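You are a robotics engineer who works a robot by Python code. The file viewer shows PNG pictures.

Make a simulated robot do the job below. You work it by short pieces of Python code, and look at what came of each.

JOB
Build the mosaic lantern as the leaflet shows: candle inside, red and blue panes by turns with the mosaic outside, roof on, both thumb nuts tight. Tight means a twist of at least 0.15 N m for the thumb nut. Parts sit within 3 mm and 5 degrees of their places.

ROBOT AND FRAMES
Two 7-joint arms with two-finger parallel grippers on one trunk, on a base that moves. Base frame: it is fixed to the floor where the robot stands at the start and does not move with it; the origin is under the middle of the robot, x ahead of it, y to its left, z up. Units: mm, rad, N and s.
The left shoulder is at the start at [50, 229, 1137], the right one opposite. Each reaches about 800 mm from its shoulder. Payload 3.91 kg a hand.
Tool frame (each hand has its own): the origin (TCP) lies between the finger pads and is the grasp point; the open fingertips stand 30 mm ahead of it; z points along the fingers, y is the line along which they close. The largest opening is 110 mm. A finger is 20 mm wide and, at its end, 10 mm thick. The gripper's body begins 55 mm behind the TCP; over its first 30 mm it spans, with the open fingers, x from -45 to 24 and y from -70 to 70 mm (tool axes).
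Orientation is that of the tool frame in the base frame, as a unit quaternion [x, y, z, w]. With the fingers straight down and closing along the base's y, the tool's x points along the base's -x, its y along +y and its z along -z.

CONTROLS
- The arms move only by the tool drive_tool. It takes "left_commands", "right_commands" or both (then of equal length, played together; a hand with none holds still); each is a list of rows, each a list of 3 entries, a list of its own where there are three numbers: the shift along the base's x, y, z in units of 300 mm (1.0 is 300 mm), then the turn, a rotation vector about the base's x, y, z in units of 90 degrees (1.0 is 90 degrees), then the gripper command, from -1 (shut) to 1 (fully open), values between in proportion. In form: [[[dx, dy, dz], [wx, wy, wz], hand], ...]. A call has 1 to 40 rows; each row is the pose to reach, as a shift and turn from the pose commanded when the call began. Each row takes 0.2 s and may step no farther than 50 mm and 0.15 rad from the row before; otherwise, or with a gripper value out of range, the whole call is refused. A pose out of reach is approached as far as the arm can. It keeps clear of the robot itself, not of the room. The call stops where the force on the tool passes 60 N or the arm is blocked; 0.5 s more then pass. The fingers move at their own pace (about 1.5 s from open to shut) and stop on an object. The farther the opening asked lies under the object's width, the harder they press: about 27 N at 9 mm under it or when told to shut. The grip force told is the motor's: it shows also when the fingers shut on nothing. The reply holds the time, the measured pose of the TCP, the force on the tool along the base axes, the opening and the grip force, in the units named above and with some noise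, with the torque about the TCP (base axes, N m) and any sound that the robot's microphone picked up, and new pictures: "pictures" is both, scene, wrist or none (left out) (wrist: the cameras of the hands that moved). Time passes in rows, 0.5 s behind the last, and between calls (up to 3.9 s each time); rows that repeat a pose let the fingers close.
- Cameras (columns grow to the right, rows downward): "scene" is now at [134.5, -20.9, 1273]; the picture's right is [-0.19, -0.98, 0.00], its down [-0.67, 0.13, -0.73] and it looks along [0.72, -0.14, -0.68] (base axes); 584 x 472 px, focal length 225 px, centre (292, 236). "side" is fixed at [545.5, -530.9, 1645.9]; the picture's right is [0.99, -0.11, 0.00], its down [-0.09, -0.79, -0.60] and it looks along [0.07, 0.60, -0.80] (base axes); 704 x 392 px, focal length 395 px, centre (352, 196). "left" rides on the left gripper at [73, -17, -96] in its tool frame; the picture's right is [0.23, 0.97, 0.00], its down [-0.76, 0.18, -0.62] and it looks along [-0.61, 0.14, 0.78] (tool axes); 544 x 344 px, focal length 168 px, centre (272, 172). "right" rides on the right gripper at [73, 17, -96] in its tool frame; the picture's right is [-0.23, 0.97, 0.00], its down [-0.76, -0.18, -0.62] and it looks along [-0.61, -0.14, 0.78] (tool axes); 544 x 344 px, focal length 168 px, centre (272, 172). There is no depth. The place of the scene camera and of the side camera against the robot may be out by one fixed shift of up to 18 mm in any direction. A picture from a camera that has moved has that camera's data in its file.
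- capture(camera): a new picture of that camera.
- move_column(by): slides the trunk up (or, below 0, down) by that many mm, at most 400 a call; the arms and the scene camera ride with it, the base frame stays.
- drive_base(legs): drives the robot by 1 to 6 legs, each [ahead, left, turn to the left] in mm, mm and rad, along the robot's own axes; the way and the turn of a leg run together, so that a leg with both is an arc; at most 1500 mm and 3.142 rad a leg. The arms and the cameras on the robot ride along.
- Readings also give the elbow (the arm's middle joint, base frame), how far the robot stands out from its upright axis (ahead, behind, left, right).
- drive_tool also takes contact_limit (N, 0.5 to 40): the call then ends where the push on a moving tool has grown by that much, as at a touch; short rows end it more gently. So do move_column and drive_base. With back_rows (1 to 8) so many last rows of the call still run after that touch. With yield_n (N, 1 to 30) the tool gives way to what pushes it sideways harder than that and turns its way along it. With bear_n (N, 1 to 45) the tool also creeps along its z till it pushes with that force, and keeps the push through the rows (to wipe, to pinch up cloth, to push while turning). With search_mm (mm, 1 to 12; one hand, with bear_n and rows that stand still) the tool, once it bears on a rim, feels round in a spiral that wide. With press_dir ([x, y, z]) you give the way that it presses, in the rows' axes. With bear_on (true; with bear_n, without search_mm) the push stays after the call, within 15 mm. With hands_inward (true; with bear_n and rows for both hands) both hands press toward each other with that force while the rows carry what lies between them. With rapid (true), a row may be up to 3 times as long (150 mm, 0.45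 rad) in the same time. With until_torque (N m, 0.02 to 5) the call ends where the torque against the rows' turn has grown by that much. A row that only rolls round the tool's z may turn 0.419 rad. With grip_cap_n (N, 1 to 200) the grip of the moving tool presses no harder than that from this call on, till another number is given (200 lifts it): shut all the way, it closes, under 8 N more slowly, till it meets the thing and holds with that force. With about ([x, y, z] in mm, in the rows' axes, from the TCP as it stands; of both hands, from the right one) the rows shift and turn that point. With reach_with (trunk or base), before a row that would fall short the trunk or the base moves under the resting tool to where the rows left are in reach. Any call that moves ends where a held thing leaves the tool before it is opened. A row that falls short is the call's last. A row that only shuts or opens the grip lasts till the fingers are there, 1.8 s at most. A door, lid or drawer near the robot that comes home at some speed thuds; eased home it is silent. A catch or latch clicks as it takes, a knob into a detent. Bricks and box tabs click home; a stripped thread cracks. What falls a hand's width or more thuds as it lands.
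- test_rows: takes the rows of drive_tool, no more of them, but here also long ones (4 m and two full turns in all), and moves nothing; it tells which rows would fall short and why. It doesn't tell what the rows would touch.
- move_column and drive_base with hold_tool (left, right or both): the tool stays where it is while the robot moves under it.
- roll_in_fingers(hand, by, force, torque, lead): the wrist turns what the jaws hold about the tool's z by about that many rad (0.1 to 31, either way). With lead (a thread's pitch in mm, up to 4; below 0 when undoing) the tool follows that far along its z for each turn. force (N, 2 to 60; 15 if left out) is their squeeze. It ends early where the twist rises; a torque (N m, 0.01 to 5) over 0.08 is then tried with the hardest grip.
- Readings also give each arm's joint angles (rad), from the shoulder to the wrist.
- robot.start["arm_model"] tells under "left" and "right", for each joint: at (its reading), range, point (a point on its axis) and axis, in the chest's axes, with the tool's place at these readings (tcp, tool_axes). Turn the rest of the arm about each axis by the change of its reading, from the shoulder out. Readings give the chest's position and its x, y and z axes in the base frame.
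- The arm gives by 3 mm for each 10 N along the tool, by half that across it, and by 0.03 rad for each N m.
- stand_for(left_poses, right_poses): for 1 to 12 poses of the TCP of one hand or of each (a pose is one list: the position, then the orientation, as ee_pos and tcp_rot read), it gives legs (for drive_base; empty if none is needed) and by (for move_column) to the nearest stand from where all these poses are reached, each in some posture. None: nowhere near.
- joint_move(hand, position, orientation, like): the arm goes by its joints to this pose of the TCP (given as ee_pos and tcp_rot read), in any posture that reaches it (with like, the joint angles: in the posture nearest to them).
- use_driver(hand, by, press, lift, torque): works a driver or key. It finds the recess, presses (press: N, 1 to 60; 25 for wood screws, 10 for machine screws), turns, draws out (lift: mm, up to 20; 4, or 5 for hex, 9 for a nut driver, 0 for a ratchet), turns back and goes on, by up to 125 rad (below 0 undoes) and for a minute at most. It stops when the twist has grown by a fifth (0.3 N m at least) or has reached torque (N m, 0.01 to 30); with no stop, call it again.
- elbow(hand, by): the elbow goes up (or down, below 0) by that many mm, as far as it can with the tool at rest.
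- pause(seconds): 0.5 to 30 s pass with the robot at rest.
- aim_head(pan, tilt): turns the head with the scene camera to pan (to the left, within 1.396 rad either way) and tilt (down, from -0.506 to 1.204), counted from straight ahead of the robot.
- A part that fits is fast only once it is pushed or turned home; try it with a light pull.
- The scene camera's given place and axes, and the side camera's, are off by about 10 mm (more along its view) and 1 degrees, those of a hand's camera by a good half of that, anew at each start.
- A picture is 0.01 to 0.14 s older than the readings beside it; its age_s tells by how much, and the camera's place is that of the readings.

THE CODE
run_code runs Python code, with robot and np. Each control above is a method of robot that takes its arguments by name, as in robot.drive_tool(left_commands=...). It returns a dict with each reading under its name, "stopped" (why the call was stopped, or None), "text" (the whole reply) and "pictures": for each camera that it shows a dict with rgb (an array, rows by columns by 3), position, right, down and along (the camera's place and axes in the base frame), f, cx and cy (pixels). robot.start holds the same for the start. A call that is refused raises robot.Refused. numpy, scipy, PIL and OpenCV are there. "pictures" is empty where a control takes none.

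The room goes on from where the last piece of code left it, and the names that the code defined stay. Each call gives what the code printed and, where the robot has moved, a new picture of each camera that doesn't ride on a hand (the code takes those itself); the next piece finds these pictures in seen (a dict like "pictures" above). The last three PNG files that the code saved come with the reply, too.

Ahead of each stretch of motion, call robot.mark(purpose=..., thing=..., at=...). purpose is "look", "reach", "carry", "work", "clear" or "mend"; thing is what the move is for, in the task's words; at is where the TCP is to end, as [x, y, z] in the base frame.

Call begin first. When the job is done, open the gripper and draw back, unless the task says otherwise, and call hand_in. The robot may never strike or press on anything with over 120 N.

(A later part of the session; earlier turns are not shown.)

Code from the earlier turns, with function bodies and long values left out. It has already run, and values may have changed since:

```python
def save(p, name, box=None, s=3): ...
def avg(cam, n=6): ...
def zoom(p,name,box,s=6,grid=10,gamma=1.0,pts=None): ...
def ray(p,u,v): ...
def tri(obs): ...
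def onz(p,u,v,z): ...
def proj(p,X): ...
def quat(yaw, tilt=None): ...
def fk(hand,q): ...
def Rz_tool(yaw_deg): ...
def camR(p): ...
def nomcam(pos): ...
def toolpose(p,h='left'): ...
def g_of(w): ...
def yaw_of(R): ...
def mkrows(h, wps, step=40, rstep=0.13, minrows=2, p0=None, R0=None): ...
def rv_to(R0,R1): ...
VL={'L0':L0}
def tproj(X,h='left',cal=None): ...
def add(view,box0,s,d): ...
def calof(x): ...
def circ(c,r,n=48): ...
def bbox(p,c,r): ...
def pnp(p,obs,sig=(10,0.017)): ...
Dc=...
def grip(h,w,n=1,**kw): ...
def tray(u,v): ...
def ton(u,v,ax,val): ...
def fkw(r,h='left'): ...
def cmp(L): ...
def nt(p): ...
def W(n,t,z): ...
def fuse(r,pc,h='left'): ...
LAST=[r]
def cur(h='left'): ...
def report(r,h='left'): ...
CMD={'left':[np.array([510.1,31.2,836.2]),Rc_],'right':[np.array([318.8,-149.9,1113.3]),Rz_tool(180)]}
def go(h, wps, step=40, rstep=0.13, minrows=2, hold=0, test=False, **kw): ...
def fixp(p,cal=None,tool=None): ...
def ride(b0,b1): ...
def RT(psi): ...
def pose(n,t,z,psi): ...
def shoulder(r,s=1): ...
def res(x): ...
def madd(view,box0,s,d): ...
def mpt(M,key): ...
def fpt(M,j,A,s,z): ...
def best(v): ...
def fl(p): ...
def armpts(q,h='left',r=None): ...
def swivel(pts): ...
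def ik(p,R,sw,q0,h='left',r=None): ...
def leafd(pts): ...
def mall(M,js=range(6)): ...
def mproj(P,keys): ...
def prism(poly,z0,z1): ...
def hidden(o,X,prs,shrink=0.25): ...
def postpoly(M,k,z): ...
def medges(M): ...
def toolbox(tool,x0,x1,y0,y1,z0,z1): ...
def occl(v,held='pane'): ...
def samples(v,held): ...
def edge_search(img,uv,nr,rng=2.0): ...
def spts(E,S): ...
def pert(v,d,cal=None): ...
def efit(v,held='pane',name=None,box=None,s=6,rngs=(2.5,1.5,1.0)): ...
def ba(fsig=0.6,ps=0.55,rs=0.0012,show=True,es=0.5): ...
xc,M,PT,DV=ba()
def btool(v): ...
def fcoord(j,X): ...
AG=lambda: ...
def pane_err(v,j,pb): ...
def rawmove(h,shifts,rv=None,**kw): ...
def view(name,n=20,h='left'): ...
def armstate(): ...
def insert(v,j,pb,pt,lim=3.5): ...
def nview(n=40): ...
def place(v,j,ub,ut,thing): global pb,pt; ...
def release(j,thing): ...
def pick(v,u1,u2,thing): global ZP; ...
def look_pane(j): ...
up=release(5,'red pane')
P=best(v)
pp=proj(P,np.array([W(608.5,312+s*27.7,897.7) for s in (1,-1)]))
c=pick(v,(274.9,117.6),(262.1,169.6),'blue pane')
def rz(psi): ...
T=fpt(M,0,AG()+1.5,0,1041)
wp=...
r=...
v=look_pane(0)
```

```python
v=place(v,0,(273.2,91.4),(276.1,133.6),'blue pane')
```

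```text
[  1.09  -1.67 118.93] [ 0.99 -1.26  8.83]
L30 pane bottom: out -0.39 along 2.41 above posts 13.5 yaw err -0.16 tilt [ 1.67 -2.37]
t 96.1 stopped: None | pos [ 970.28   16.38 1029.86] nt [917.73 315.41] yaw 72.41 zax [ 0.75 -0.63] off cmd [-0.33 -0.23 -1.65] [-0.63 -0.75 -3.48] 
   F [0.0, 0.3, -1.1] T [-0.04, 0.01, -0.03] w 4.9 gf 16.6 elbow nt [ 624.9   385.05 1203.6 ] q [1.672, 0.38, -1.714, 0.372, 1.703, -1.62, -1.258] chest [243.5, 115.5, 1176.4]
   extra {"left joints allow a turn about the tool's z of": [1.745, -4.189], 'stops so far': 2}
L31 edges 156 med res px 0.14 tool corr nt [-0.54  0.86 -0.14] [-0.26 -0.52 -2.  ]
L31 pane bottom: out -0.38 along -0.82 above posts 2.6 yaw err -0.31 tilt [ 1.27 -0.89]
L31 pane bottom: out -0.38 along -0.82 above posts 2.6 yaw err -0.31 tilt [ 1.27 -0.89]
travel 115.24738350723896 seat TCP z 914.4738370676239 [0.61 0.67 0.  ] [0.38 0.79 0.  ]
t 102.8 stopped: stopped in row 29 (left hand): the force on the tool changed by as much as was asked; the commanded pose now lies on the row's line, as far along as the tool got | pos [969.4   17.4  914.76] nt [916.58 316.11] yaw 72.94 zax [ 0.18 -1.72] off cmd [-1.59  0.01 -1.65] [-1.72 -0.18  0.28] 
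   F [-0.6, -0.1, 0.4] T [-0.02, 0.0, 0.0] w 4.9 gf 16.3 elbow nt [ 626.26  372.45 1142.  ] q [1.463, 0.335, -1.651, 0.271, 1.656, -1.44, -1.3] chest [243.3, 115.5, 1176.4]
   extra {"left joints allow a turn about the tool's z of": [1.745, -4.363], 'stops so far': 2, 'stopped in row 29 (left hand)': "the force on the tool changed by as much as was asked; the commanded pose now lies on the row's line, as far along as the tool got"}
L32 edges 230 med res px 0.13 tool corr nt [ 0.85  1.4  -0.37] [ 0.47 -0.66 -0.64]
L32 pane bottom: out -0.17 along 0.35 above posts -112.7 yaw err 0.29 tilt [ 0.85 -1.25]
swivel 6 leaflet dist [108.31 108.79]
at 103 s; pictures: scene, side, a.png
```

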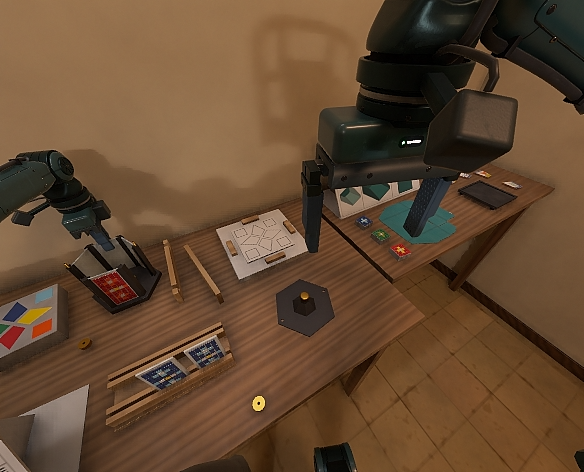

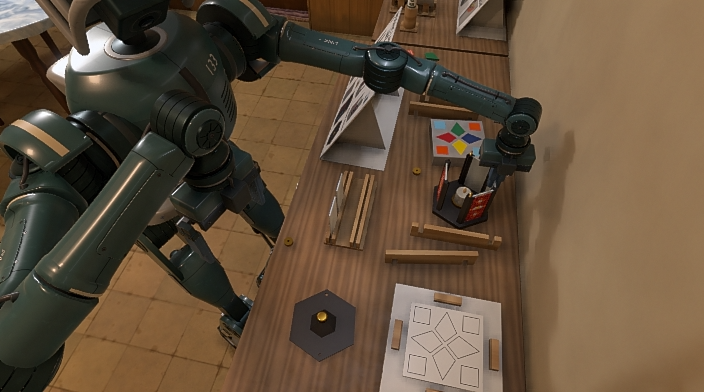

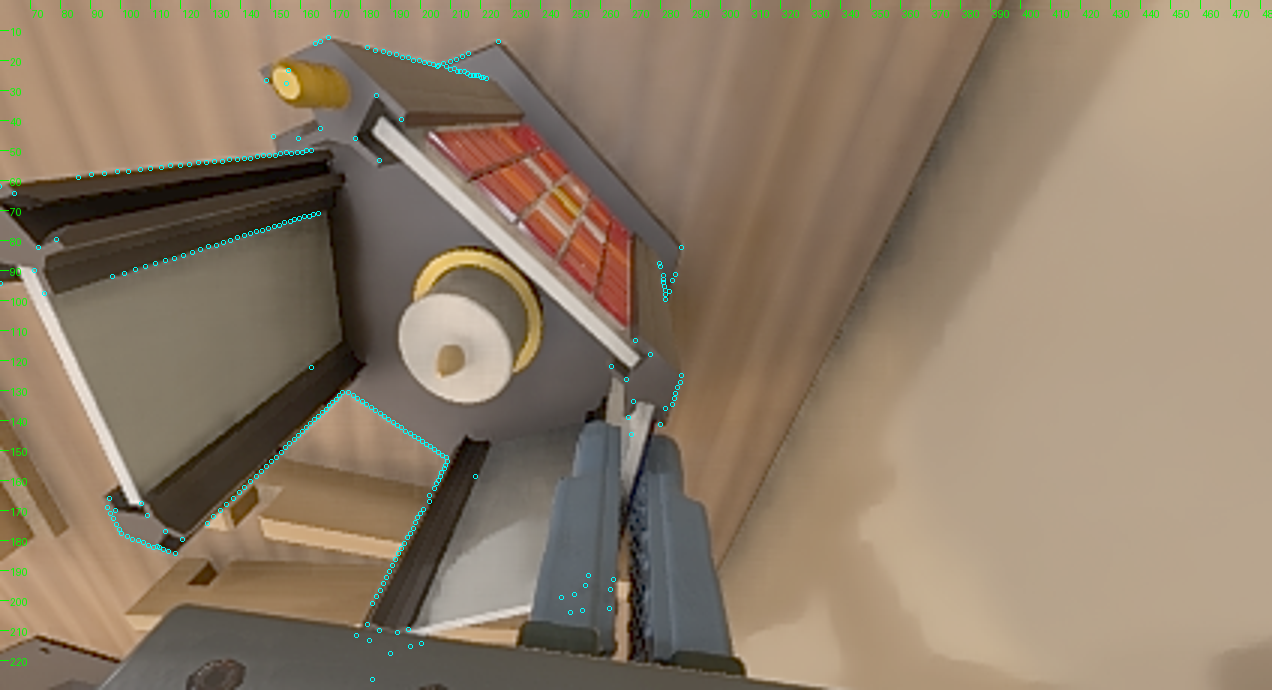

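```python
up=release(0,'blue pane')
r=robot.move_column(by=62)
for h in CMD: CMD[h][0]=CMD[h][0]+[0,0,62]
report(r)
v=nview(30);efit(v,None,'b.png',(120,0,330,200),5)
robot.mark(purpose='reach',thing='blue pane',at=fl(W(548.5,240.5,945)))
wp=[(W(590,250,970),RT(89.7),None),(W(548.5,240.5,945),RT(89.7),None)]
r=go('left',wp);armstate()
v=nview(30);P=best(v)
pp=proj(P,np.array([W(548.5,240.5+s*27.7,897.7) for s in (1,-1)]));print(pp)
zoom(VL[v],'a.png',(245,80,305,180),11,gamma=0.9,pts=pp)
```

```text
t 103.3 stopped: None | pos [969.25  17.46 914.32] nt [916.42 316.12] yaw 72.92 zax [-0.43 -1.37] off cmd [-1.74  0.06 -2.08] [-1.37  0.43 -0.06] 
   F [-0.3, 0.4, -0.5] T [0.03, 0.0, 0.03] w 19.8 gf 0.0 elbow nt [ 626.26  372.45 1142.  ] q [1.461, 0.335, -1.651, 0.272, 1.656, -1.44, -1.3] chest [243.4, 115.5, 1176.4]
   extra {'left_mean force': [-0.02, -0.02, -0.36], 'right_mean force': [0.13, 0.11, -0.02], "left joints allow a turn about the tool's z of": [1.745, -4.363], 'stops so far': 2}
t 104.6 stopped: None | pos [970.47  17.42 974.84] nt [917.59 316.46] yaw 72.91 zax [-0.84 -1.95] off cmd [-0.52  0.03 -3.56] [-1.95  0.84 -0.33] 
   F [0.0, -0.2, 0.3] T [0.0, 0.01, -0.02] w 19.8 gf 0.1 elbow nt [ 625.54  374.32 1203.4 ] q [1.459, 0.335, -1.648, 0.271, 1.655, -1.438, -1.302] chest [244.9, 113.8, 1237.9]
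   extra {'stops so far': 2}
L33 edges 196 med res px 0.12 tool corr nt [-0.05  1.58 -0.12] [ 0.12 -0.28 -0.46]
t 107.4 stopped: None | pos [595.16  59.89 942.12] nt [547.53 240.88] yaw 71.81 zax [1.04 3.85] off cmd [-0.81  0.66 -2.88] [ 3.85 -1.04  1.95] 
   F [0.3, -0.2, -0.6] T [-0.01, 0.01, 0.01] w 19.8 gf 0.0 elbow nt [ 588.94  530.03 1198.3 ] q [1.424, 0.859, -1.817, 2.272, 1.264, -1.368, 0.201] chest [244.2, 114.8, 1235.8]
   extra {"left joints allow a turn about the tool's z of": [3.316, -2.793], 'stops so far': 2}
swivel 4 leaflet dist [159.78 130.81]
[[277.   116.57]
 [263.74 169.1 ]]
at 107 s; pictures: scene, side, b.png, a.png
```

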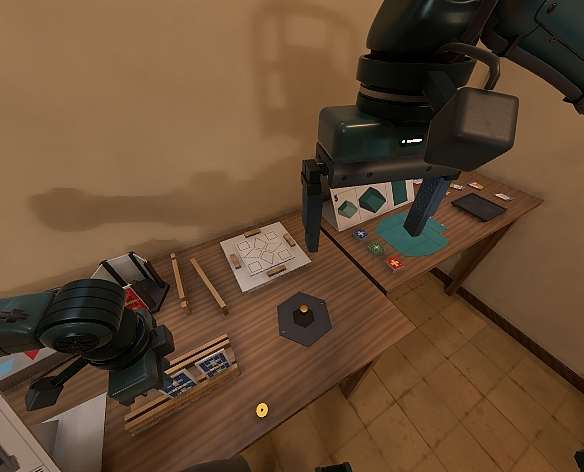

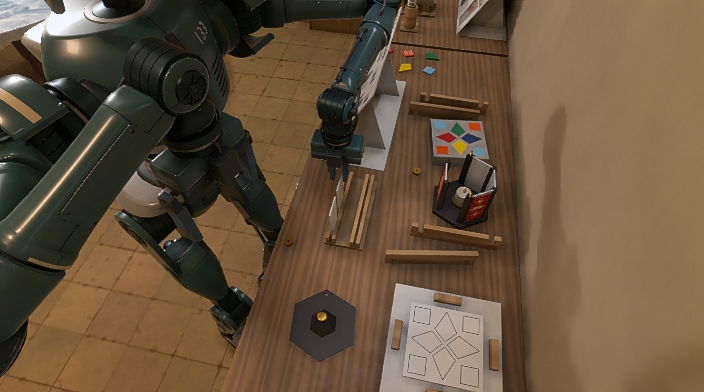

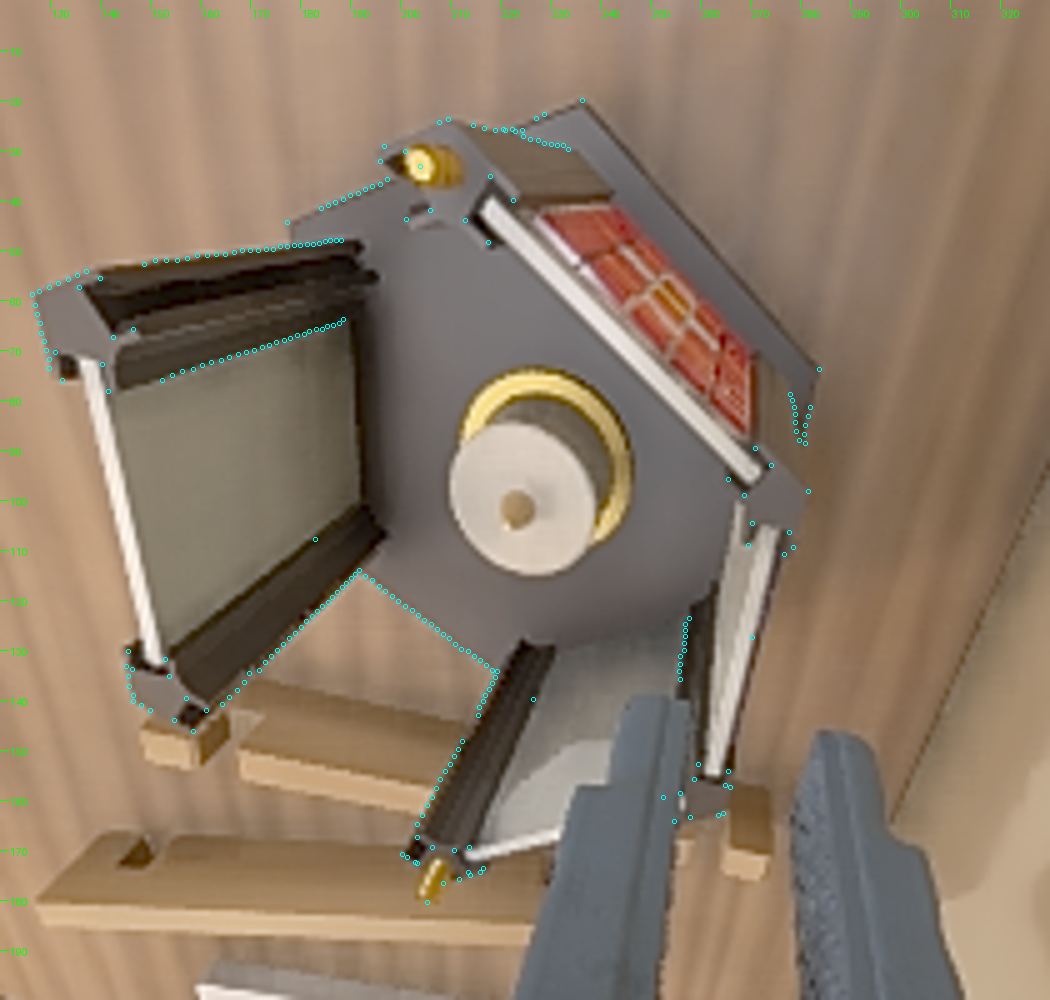

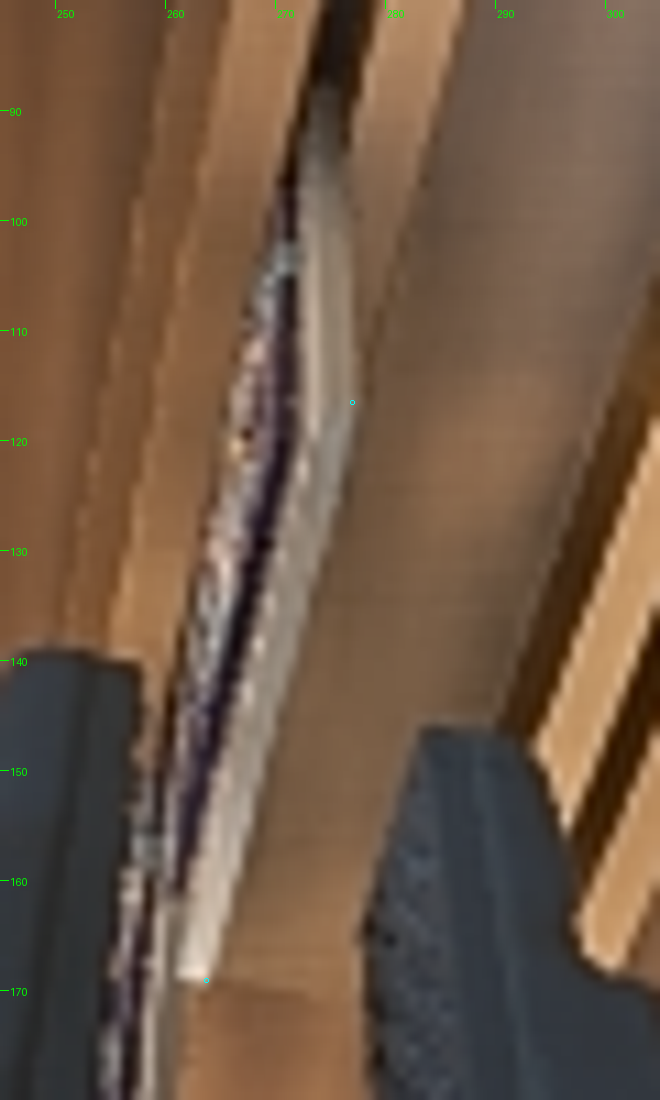

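```python
CMD['left'][0]=CMD['left'][0]+[-0.6,0.2,-2.3]
M['t']-=1.0
c=pick(v,(275.9,116.5),(262.6,169.0),'blue pane')
T=fpt(M,2,AG()+1.5,0,1039)
robot.mark(purpose='carry',thing='blue pane',at=fl(T))
wp=[(c+[0,0,48],None,None),(W(560,243,1000),rz(87),None),(W(660,280,1052),rz(64),None),(W(812,359,1053),rz(33),None),(T,rz(30+M['al']),None)]
go('left',wp+[(fpt(M,2,AG()+1.5,0,908),rz(30+M['al']),None)],test=True)
r=go('left',wp,step=35);armstate()
v=look_pane(2)
```

```text
[547.6  268.05 897.7 ] [547.34 212.67 897.7 ]
t 108.6 stopped: None | pos [593.86  58.97 904.01] nt [546.57 239.59] yaw 71.71 zax [-0.32  3.64] off cmd [-0.45 -0.27 -1.08] [3.64 0.32 0.17] 
   F [0.5, 0.3, 0.1] T [-0.04, 0.01, -0.02] w 17.0 gf 0.1 elbow nt [ 592.05  523.68 1177.1 ] q [1.339, 0.834, -1.861, 2.215, 1.159, -1.311, 0.202] chest [244.2, 114.8, 1235.8]
   extra {"left joints allow a turn about the tool's z of": [3.316, -2.967], 'stops so far': 2}
t 109.8 stopped: None | pos [593.77  58.97 904.36] nt [546.49 239.57] yaw 71.66 zax [8.93 1.5 ] off cmd [-0.53 -0.27 -0.73] [ 1.5  -8.93 -0.65] 
   F [3.1, -0.6, 0.2] T [-0.04, -0.19, -0.04] w 4.9 gf 16.2 elbow nt [ 588.4   525.86 1181.7 ] q [1.339, 0.831, -1.862, 2.22, 1.147, -1.316, 0.211] chest [244.4, 114.8, 1235.8]
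   extra {'left_mean force': [0.9, -0.13, 0.2], 'right_mean force': [0.01, -0.01, 0.32], "left joints allow a turn about the tool's z of": [3.316, -2.967], 'stops so far': 2}
swivel 5 leaflet dist [139.49 104.44]
15 every row is in reach
t 112.9 stopped: None | pos [ 901.48   94.5  1039.1 ] nt [828.15 368.45] yaw 12.81 zax [-2.92 -0.58] off cmd [0.38 0.83 0.1 ] [-0.57  2.92  3.48] 
   F [0.2, 0.6, 0.3] T [0.02, 0.0, 0.03] w 4.9 gf 16.0 elbow nt [ 583.42  544.75 1238.9 ] q [1.58, 0.911, -1.616, 1.281, 1.59, -1.536, -1.916] chest [245.0, 115.2, 1238.2]
   extra {"left joints allow a turn about the tool's z of": [1.047, -4.887], 'stops so far': 2}
swivel 2 leaflet dist [199.92 198.33]
L35 edges 101 med res px 0.12 tool corr nt [ 0.43 -0.62  0.09] [ 0.19 -0.06  0.15]
at 113 s; pictures: scene, side, a.png, b.png
```

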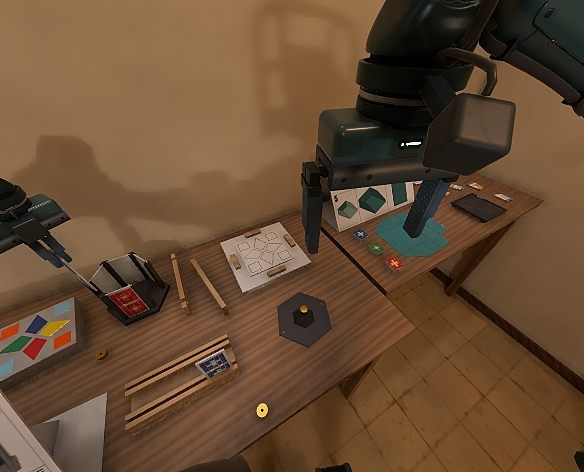

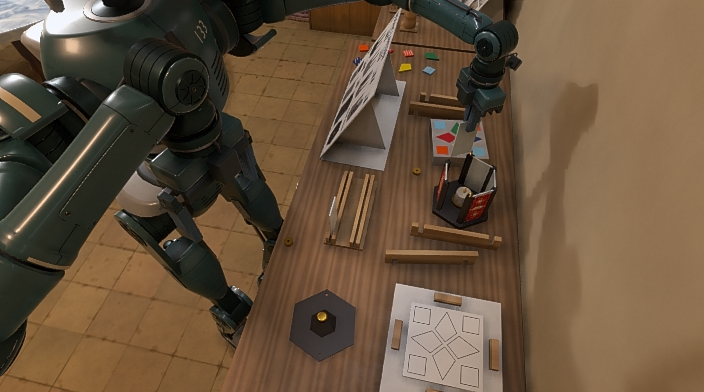

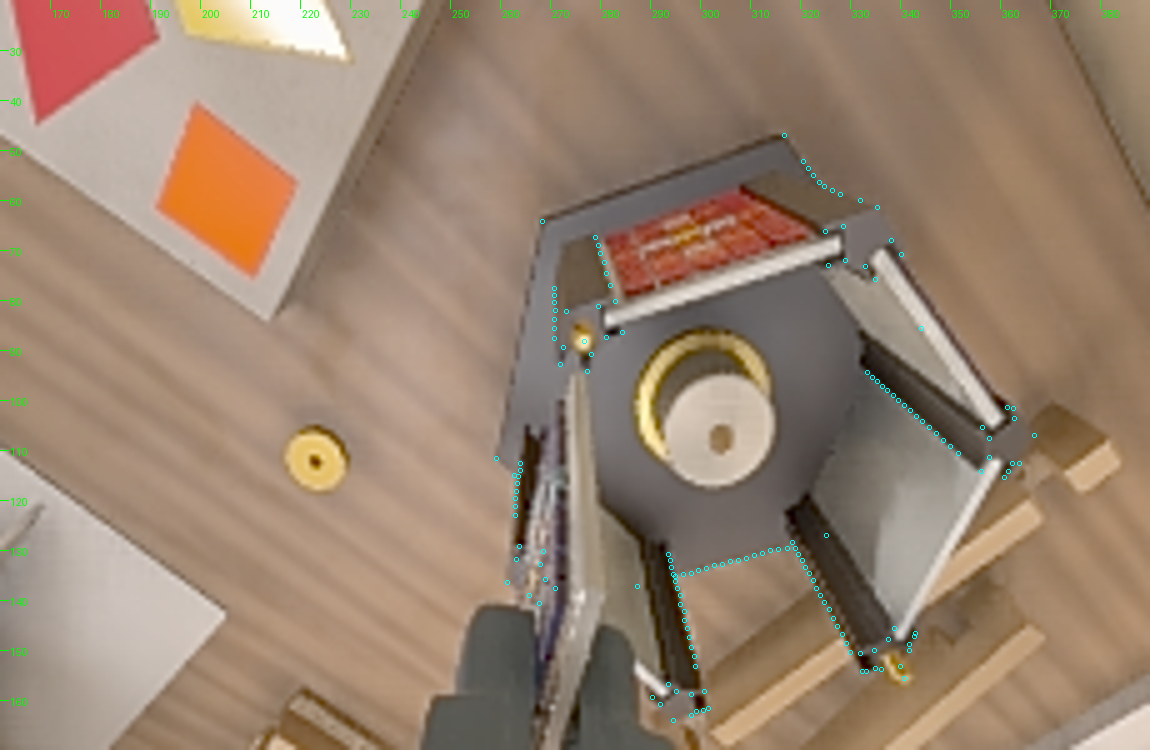

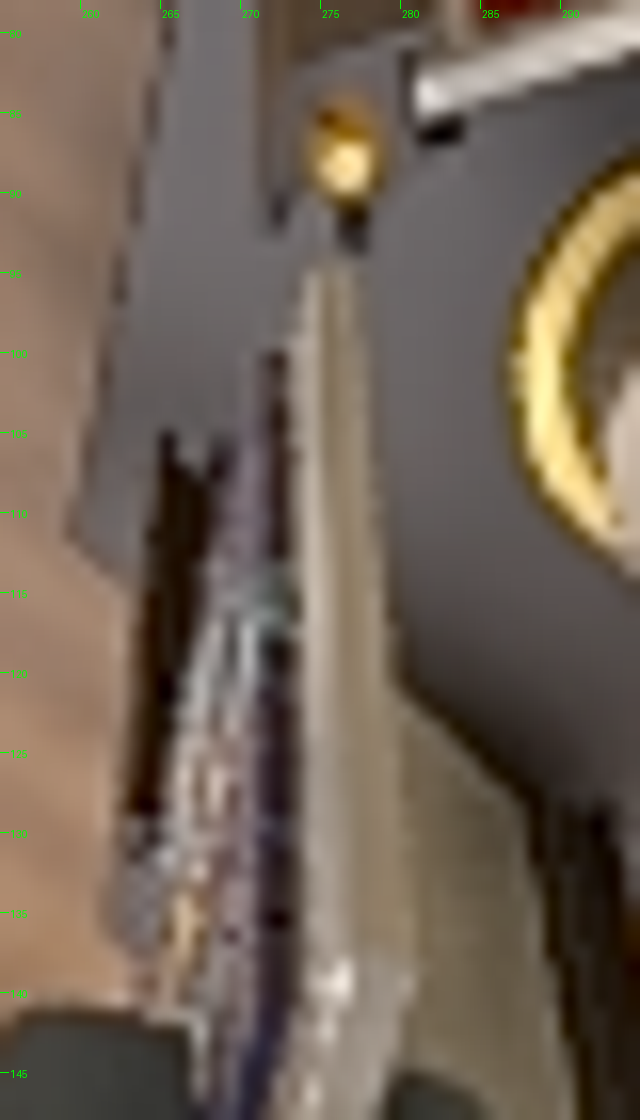

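```python
add(v,(160,20),5,dict(nut2=(315,461)))
v=place(v,2,(275.6,94.6),(278.8,138.0),'blue pane')
```

```text
[ -1.14   1.7  116.76] [-0.58  0.87  6.66]
L35 pane bottom: out -0.20 along 0.86 above posts 14.3 yaw err 0.21 tilt [-2.85 -0.39]
t 113.7 stopped: None | pos [ 901.96   93.17 1027.81] nt [829.02 367.33] yaw 12.91 zax [-2.02 -1.1 ] off cmd [ 0.07 -0.89 -0.89] [-1.09  2.02  5.23] 
   F [0.1, -0.2, -0.2] T [-0.01, -0.02, 0.02] w 4.9 gf 16.3 elbow nt [ 582.8   543.08 1240.7 ] q [1.585, 0.906, -1.658, 1.274, 1.604, -1.501, -1.918] chest [244.6, 114.1, 1237.1]
   extra {"left joints allow a turn about the tool's z of": [1.047, -4.887], 'stops so far': 2}
L36 edges 114 med res px 0.12 tool corr nt [0.72 0.36 0.35] [ 0.12 -0.05 -1.27]
L36 pane bottom: out -0.99 along -0.15 above posts 3.3 yaw err 0.23 tilt [-1.98 -0.98]
L36 pane bottom: out -0.99 along -0.15 above posts 3.3 yaw err 0.23 tilt [-1.98 -0.98]
travel 115.8647852732762 seat TCP z 912.2910524308655 [-0.36  0.94  0.  ] [-0.94 -0.1   0.  ]
t 120.1 stopped: stopped in row 29 (left hand): the force on the tool changed by as much as was asked; the commanded pose now lies on the row's line, as far along as the tool got | pos [900.2   94.35 912.26] nt [826.99 367.91] yaw 12.37 zax [-1.52  0.35] off cmd [-0.75  0.38 -0.89] [ 0.35  1.52 -0.23] 
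   F [1.3, 0.7, 0.7] T [0.08, -0.06, -0.01] w 5.0 gf 16.0 elbow nt [ 587.9   527.38 1192.4 ] q [1.37, 0.845, -1.693, 1.173, 1.552, -1.269, -1.955] chest [243.7, 116.1, 1238.0]
   extra {"left joints allow a turn about the tool's z of": [1.047, -4.887], 'stops so far': 2, 'stopped in row 29 (left hand)': "the force on the tool changed by as much as was asked; the commanded pose now lies on the row's line, as far along as the tool got"}
L37 edges 172 med res px 0.12 tool corr nt [ 1.58 -0.33  0.56] [ 0.07 -0.58 -0.14]
L37 pane bottom: out -0.35 along 0.78 above posts -112.1 yaw err -0.25 tilt [-0.94  0.42]
swivel 9 leaflet dist [152.32 137.2 ]
at 120 s; pictures: scene, side, a.png
```

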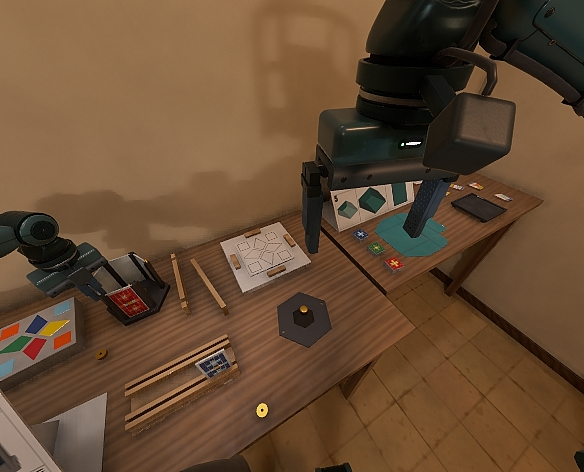

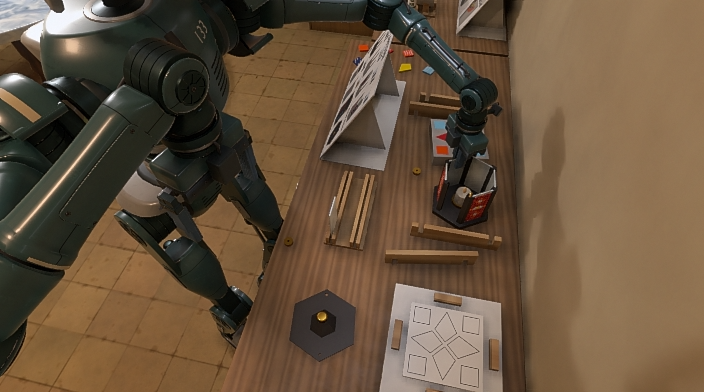

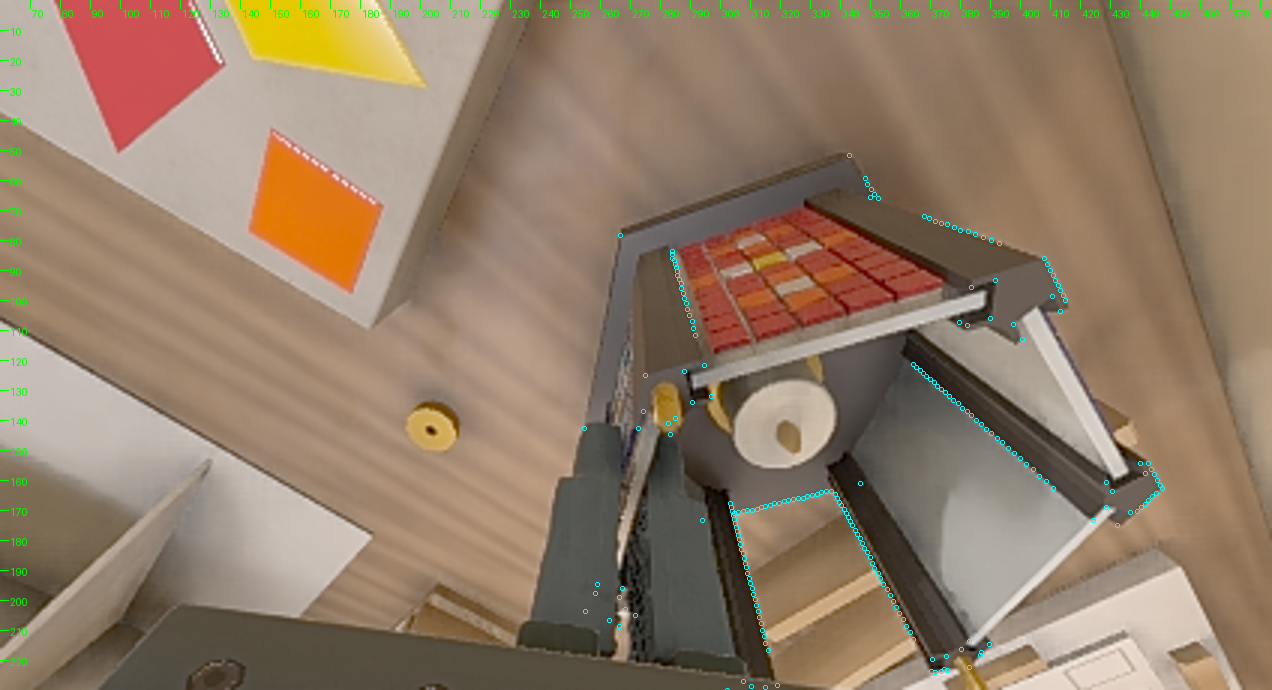

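```python
add(v,(60,0),3,dict(nut2=(431,430.5)))
up=release(2,'blue pane')
robot.mark(purpose='reach',thing='blue pane',at=fl(W(548,167.5,945)))
wp=[(up+[0,0,5],None,None),(W(790,335,976),rz(38),None),(W(580,180,968),rz(87),None),(W(548.3,167.5,945),rz(89.7),None)]
r=go('left',wp);armstate()
v=nview(30);P=best(v)
pp=proj(P,np.array([W(548,167.5+s*27.7,897.7) for s in (1,-1)]));print(pp)
zoom(VL[v],'a.png',(245,80,305,180),11,gamma=0.9,pts=pp)
zoom(VL[v],'b.png',(150,100,400,230),5,gamma=0.7)
```

```text
t 120.6 stopped: None | pos [900.23  94.32 912.24] nt [827.02 367.89] yaw 12.37 zax [-1.51  0.4 ] off cmd [-0.73  0.35 -0.91] [ 0.4   1.51 -0.25] 
   F [0.4, 0.1, 0.8] T [-0.02, 0.0, -0.01] w 19.8 gf 0.0 elbow nt [ 587.9   527.38 1192.4 ] q [1.37, 0.845, -1.693, 1.173, 1.552, -1.269, -1.955] chest [243.8, 116.1, 1238.0]
   extra {'left_mean force': [0.47, 0.12, -0.24], 'right_mean force': [-0.16, 0.15, 0.16], "left joints allow a turn about the tool's z of": [1.047, -4.887], 'stops so far': 2}
t 123.5 stopped: None | pos [572.74  -9.73 944.19] nt [547.72 167.73] yaw 71.96 zax [-1.36 -0.5 ] off cmd [-0.48  0.4  -0.81] [-0.5   1.36  4.55] 
   F [0.3, 0.0, 0.6] T [0.0, -0.01, 0.0] w 19.8 gf 0.1 elbow nt [ 609.39  458.98 1180.6 ] q [1.363, 0.607, -1.717, 2.112, 1.286, -1.435, 0.283] chest [243.8, 116.2, 1237.5]
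   extra {"left joints allow a turn about the tool's z of": [3.316, -2.793], 'stops so far': 2}
swivel -1 leaflet dist [140.15 129.34]
[[276.36 115.14]
 [263.19 167.4 ]]
at 123 s; pictures: scene, side, a.png, b.png
```

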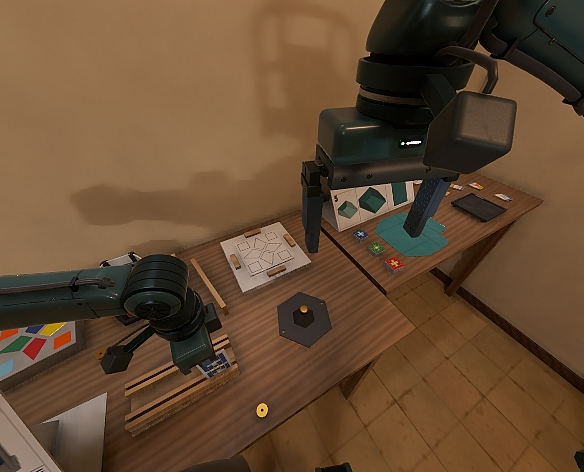

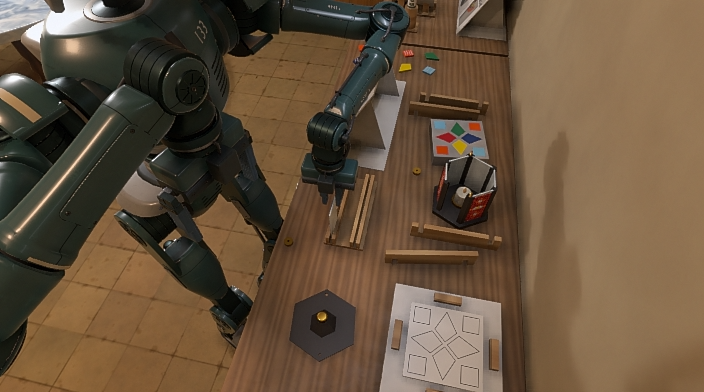

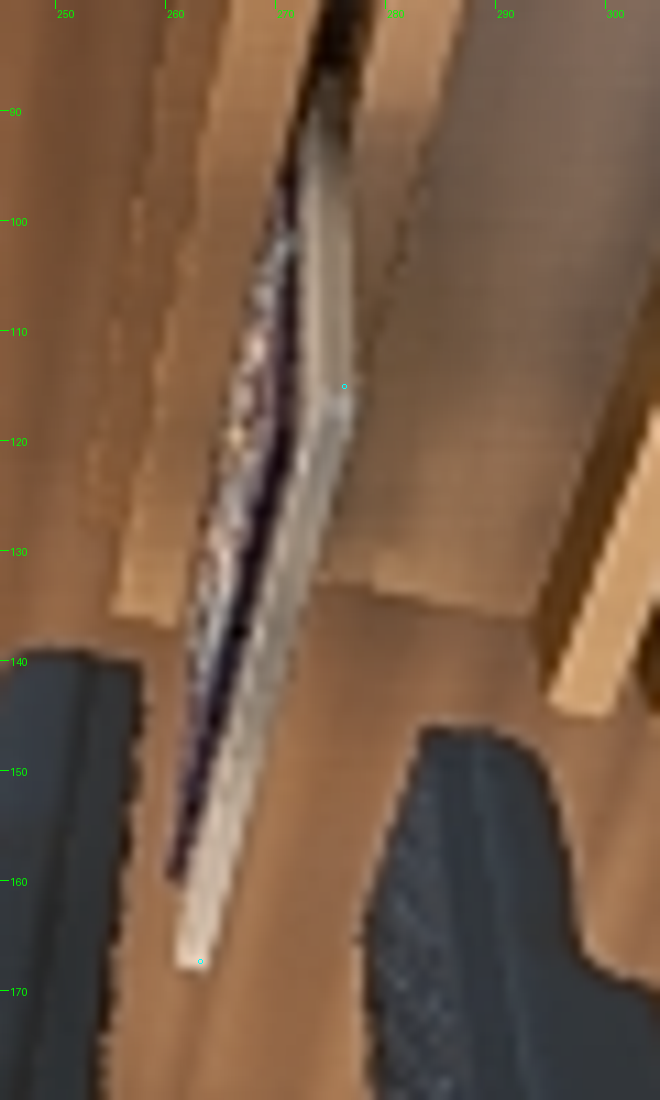

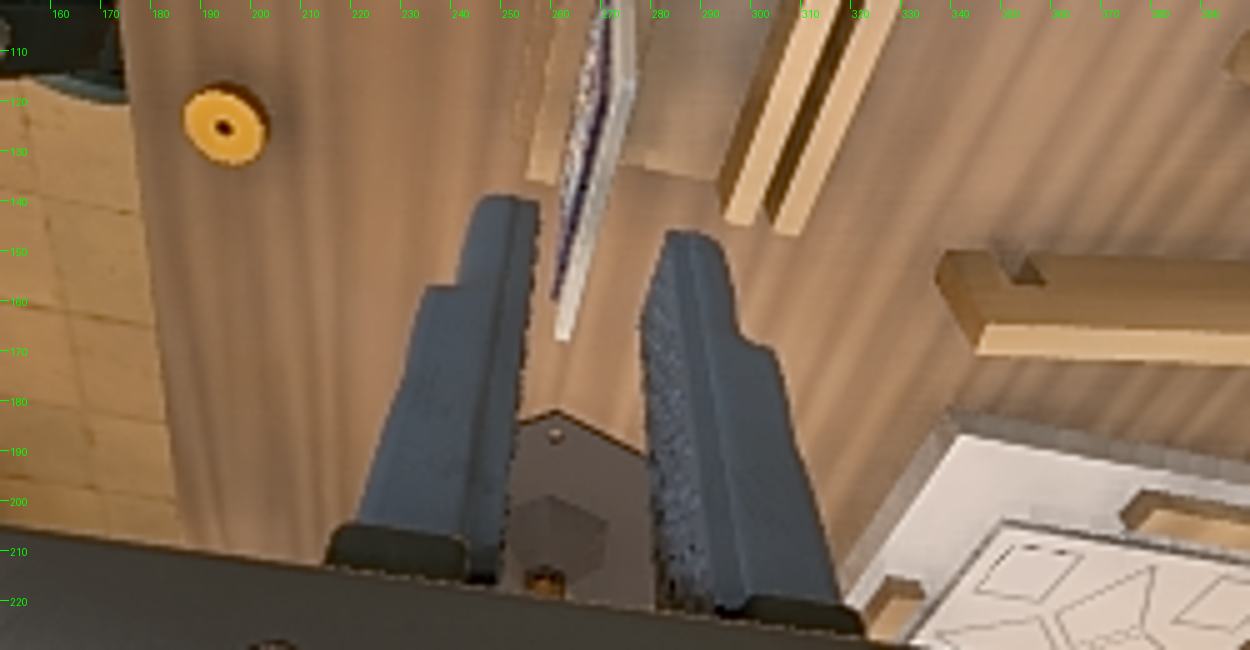

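```python
add(v,(150,100),5,dict(nut1=(224,127.5),rh1=(556,435)))
c=pick(v,(275.7+1.3,115.7+0.3),(262.4+1.3,168.0+0.3),'blue pane')
T=fpt(M,4,AG()+1.5,0,1039)
robot.mark(purpose='carry',thing='blue pane',at=fl(T))
wp=[(c+[0,0,48],None,None),(W(565,172,1000),rz(95),None),(W(670,208,1052),rz(118),None),(W(812,259,1053),rz(148),None),(T,rz(150+M['al']),None)]
r=go('left',wp,step=35);armstate()
v=look_pane(4)
```

```text
[548.69 194.62 897.7 ] [548.74 138.77 897.7 ]
t 124.7 stopped: None | pos [572.37 -10.33 903.91] nt [547.55 167.05] yaw 71.76 zax [-0.54 -1.15] off cmd [-0.63  0.81 -1.4 ] [-1.15  0.54  1.09] 
   F [0.0, 0.6, -0.2] T [0.0, 0.0, 0.04] w 16.9 gf 0.0 elbow nt [ 609.86  457.23 1164.3 ] q [1.3, 0.588, -1.782, 2.051, 1.197, -1.363, 0.271] chest [243.8, 116.1, 1238.2]
   extra {"left joints allow a turn about the tool's z of": [3.316, -3.142], 'stops so far': 2}
t 126.4 stopped: None | pos [572.44 -10.25 904.46] nt [547.59 167.15] yaw 71.72 zax [-2.13 -1.24] off cmd [-0.56  0.89 -0.85] [-1.24  2.13  0.31] 
   F [0.2, -0.4, -1.4] T [0.06, 0.05, -0.03] w 4.9 gf 16.1 elbow nt [ 609.86  457.23 1164.3 ] q [1.3, 0.588, -1.78, 2.051, 1.199, -1.363, 0.269] chest [243.7, 116.1, 1238.2]
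   extra {'left_mean force': [-0.23, 0.11, -0.02], 'right_mean force': [-0.22, -0.02, 0.09], "left joints allow a turn about the tool's z of": [3.316, -3.142], 'stops so far': 2}
swivel -0 leaflet dist [122.48 107.19]
t 129.5 stopped: None | pos [ 870.98   -3.96 1037.69] nt [829.57 265.38] yaw 132.68 zax [-4.57 -0.08] off cmd [ 0.58  0.4  -1.31] [-0.07  4.57  1.3 ] 
   F [-0.3, 0.5, -0.9] T [-0.02, 0.03, -0.01] w 4.9 gf 15.4 elbow nt [ 613.74  477.32 1234.  ] q [1.546, 0.668, -1.562, 1.183, 1.56, -1.559, 0.321] chest [243.8, 116.2, 1238.1]
   extra {"left joints allow a turn about the tool's z of": [3.316, -2.618], 'stops so far': 2}
swivel -0 leaflet dist [192.24 192.24]
L39 edges 72 med res px 0.12 tool corr nt [-0.01 -0.32  0.28] [-0.14 -0.01 -0.91]
at 129 s; pictures: scene, side, a.png, b.png
```

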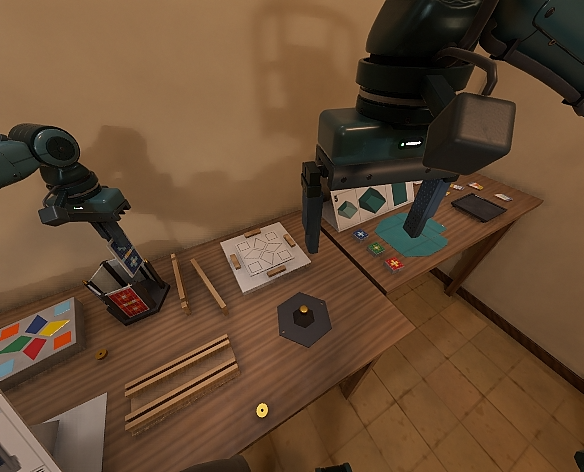

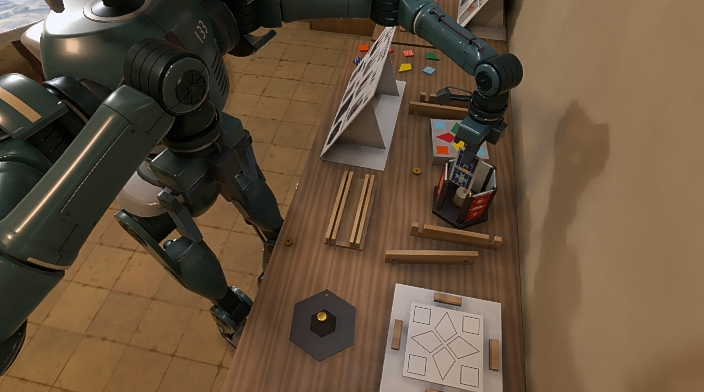

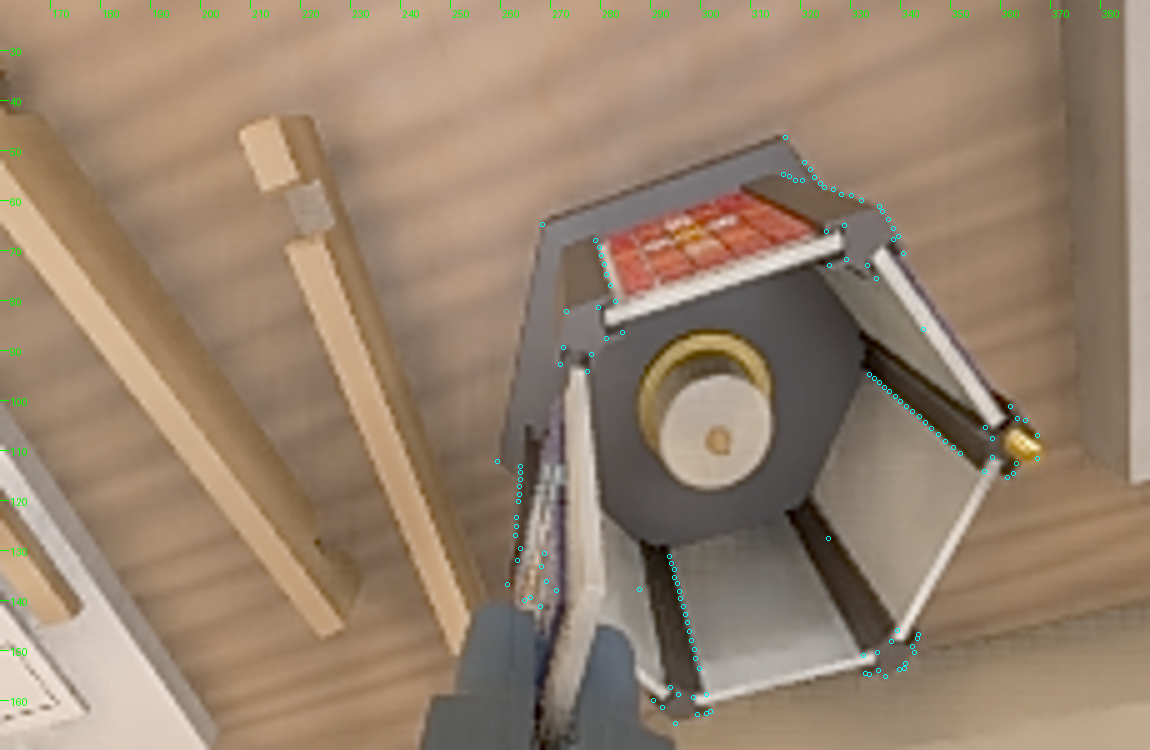

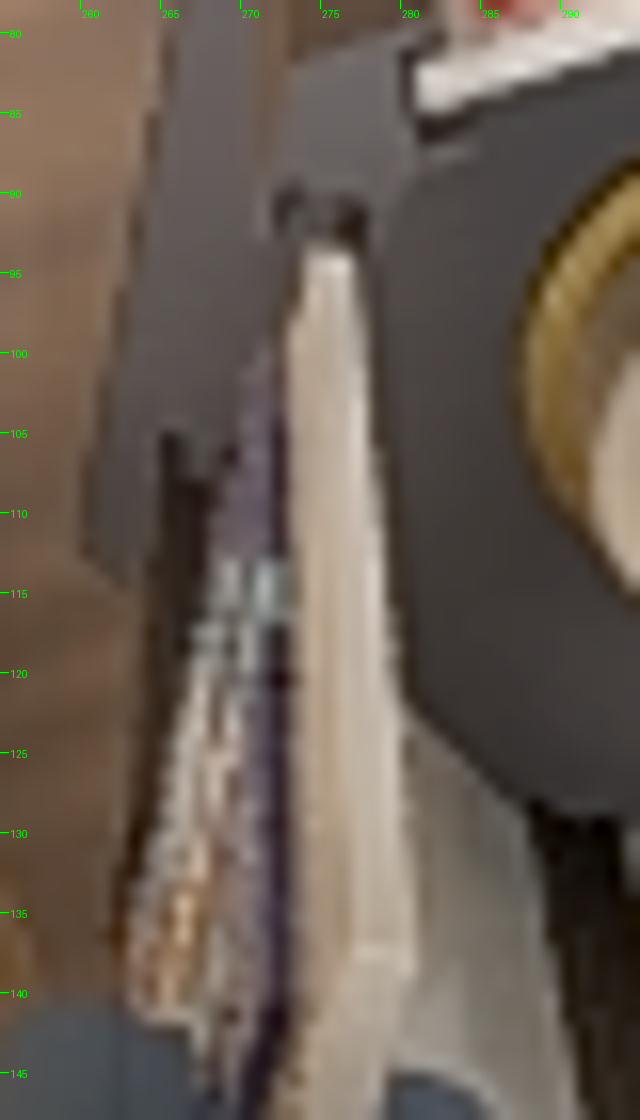

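```python
v=place(v,4,(275.5,93.7),(278.9,137.4),'blue pane')
```

```text
[ -0.25   1.36 116.86] [-0.21  0.84  6.76]
L39 pane bottom: out 0.14 along 0.15 above posts 13.0 yaw err 0.02 tilt [-4.56 -0.21]
L39 pane bottom: out 0.14 along 0.15 above posts 13.0 yaw err 0.02 tilt [-4.56 -0.21]
travel 125.57077582443173 seat TCP z 912.3997877130201 [-0.    0.21  0.  ] [-0.1  0.5  0. ]
t 136.9 stopped: stopped in row 34 (left hand): the force on the tool changed by as much as was asked; the commanded pose now lies on the row's line, as far along as the tool got | pos [869.62  -3.99 912.36] nt [828.3  264.93] yaw 132.63 zax [0.46 3.73] off cmd [-0.67 -0.14 -1.31] [ 3.73 -0.46  0.8 ] 
   F [-0.2, -1.4, 1.3] T [-0.01, -0.02, 0.01] w 4.9 gf 15.8 elbow nt [ 611.19  457.67 1176.2 ] q [1.337, 0.607, -1.609, 1.072, 1.48, -1.332, 0.284] chest [243.7, 116.1, 1238.2]
   extra {"left joints allow a turn about the tool's z of": [3.142, -2.618], 'stops so far': 2, 'stopped in row 34 (left hand)': "the force on the tool changed by as much as was asked; the commanded pose now lies on the row's line, as far along as the tool got"}
L40 edges 130 med res px 0.12 tool corr nt [ 0.7  -0.1   0.59] [-0.16 -0.12  0.63]
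L40 pane bottom: out -0.13 along -0.15 above posts -112.0 yaw err 0.06 tilt [0.58 3.57]
swivel 3 leaflet dist [136.11 131.56]
at 137 s; pictures: scene, side, a.png
```

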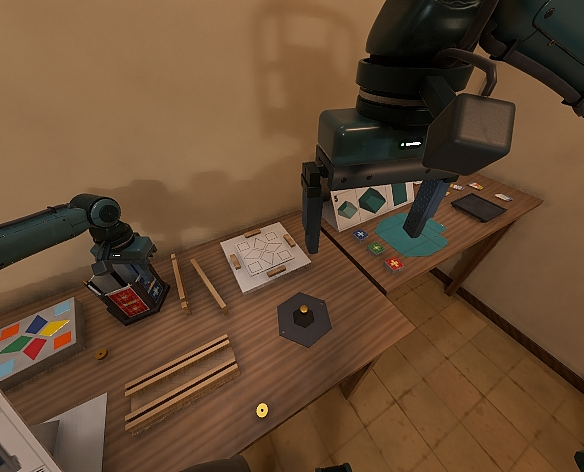

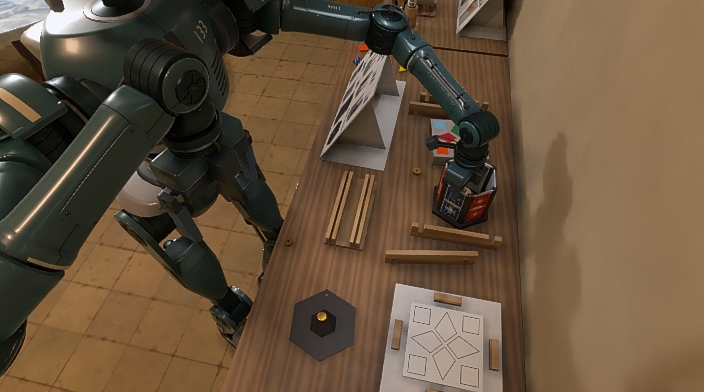

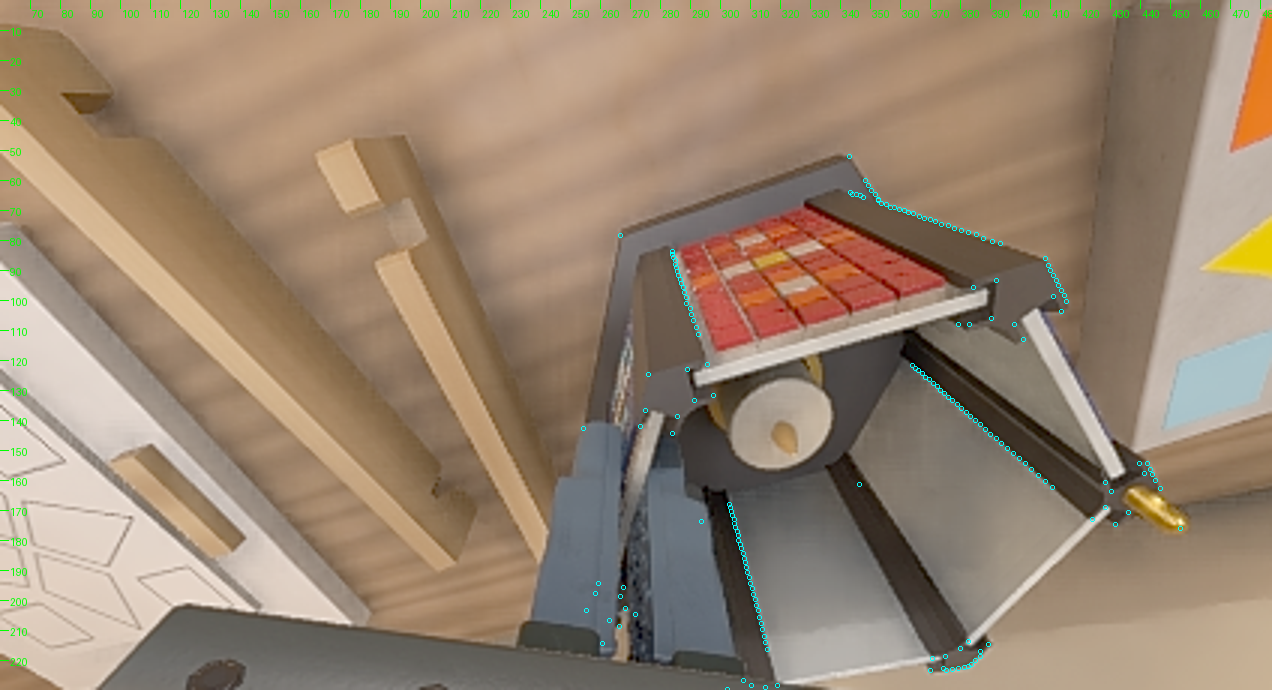

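```python
up=release(4,'blue pane')
print('right',nt(cur('right')[0]),yaw_of(cur('right')[1])+18)
for k in ['rh1','rh2','knob']: print(k,nt(PT[k]))
print(nt(onz(best('L1'),34/6,321/6,783)),nt(onz(best('L1'),740/6,582/6,783)),nt(onz(Dc,326.5,294.4,783)),nt(onz(Dc,319.6,354.3,783)))
wp=[(up+[0,0,5],None,None),(W(800,225,972),rz(146),26),(W(600,-40,915),rz(102),42),(W(578,-65,880),rz(98),44)]
go('left',wp+[(W(578,-65,840),rz(98),44),(W(600,-40,920),rz(98),44),(W(780,210,1010),rz(92),44)],test=True)
q0=np.array(LAST[0]['left_joint angles'])
for p in (W(700,90,945),W(578,-65,842)):
  for sw in (-10,0,10):
    q,e=ik(p,RT(98),np.radians(sw),q0);pts=armpts(q)[2];print(sw,q,nt(pts[3]),leafd(pts))
```

```text
t 137.4 stopped: None | pos [869.92  -3.78 912.33] nt [828.51 265.22] yaw 132.67 zax [0.82 3.19] off cmd [-0.38  0.07 -1.33] [ 3.18 -0.82  1.43] 
   F [-0.4, 0.7, 0.1] T [0.01, 0.01, -0.03] w 19.8 gf 0.1 elbow nt [ 611.19  457.67 1176.2 ] q [1.337, 0.609, -1.609, 1.072, 1.48, -1.33, 0.284] chest [243.8, 116.1, 1238.3]
   extra {'left_mean force': [0.22, 0.04, -0.22], 'right_mean force': [-0.13, -0.08, -0.01], "left joints allow a turn about the tool's z of": [3.142, -2.618], 'stops so far': 2}
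right [ 453.19  -56.81 1212.95] 161.7263349255813
rh1 [567.72   1.52 782.49]
rh2 [ 584.34 -129.14  783.89]
knob [576.55 -65.53 824.58]
[ 585.05 -130.13  783.  ] [567.37   1.85 783.  ] [569.89   0.18 783.  ] [ 586.89 -130.84  783.  ]
25 every row is in reach
-10 [ 1.28  0.34 -1.47  1.37  1.3  -1.52 -0.09] [ 614.29  377.51 1155.19] [118.4 118.4]
0 [ 1.4   0.34 -1.64  1.37  1.44 -1.41 -0.06] [ 621.01  375.73 1185.37] [148.94 148.94]
10 [ 1.51  0.32 -1.82  1.37  1.57 -1.3  -0.06] [ 624.43  369.68 1215.55] [179.62 179.6 ]
-10 [ 1.15 -0.21 -1.68  0.94  1.24 -1.32  0.1 ] [ 547.13  222.7  1113.84] [200.18 201.52]
0 [ 1.23 -0.22 -1.82  0.94  1.39 -1.24  0.12] [ 552.53  217.03 1133.15] [210.48 212.93]
10 [ 1.3  -0.25 -1.96  0.94  1.54 -1.16  0.13] [ 554.78  209.53 1152.47] [223.89 227.86]
at 137 s; pictures: scene, side
```

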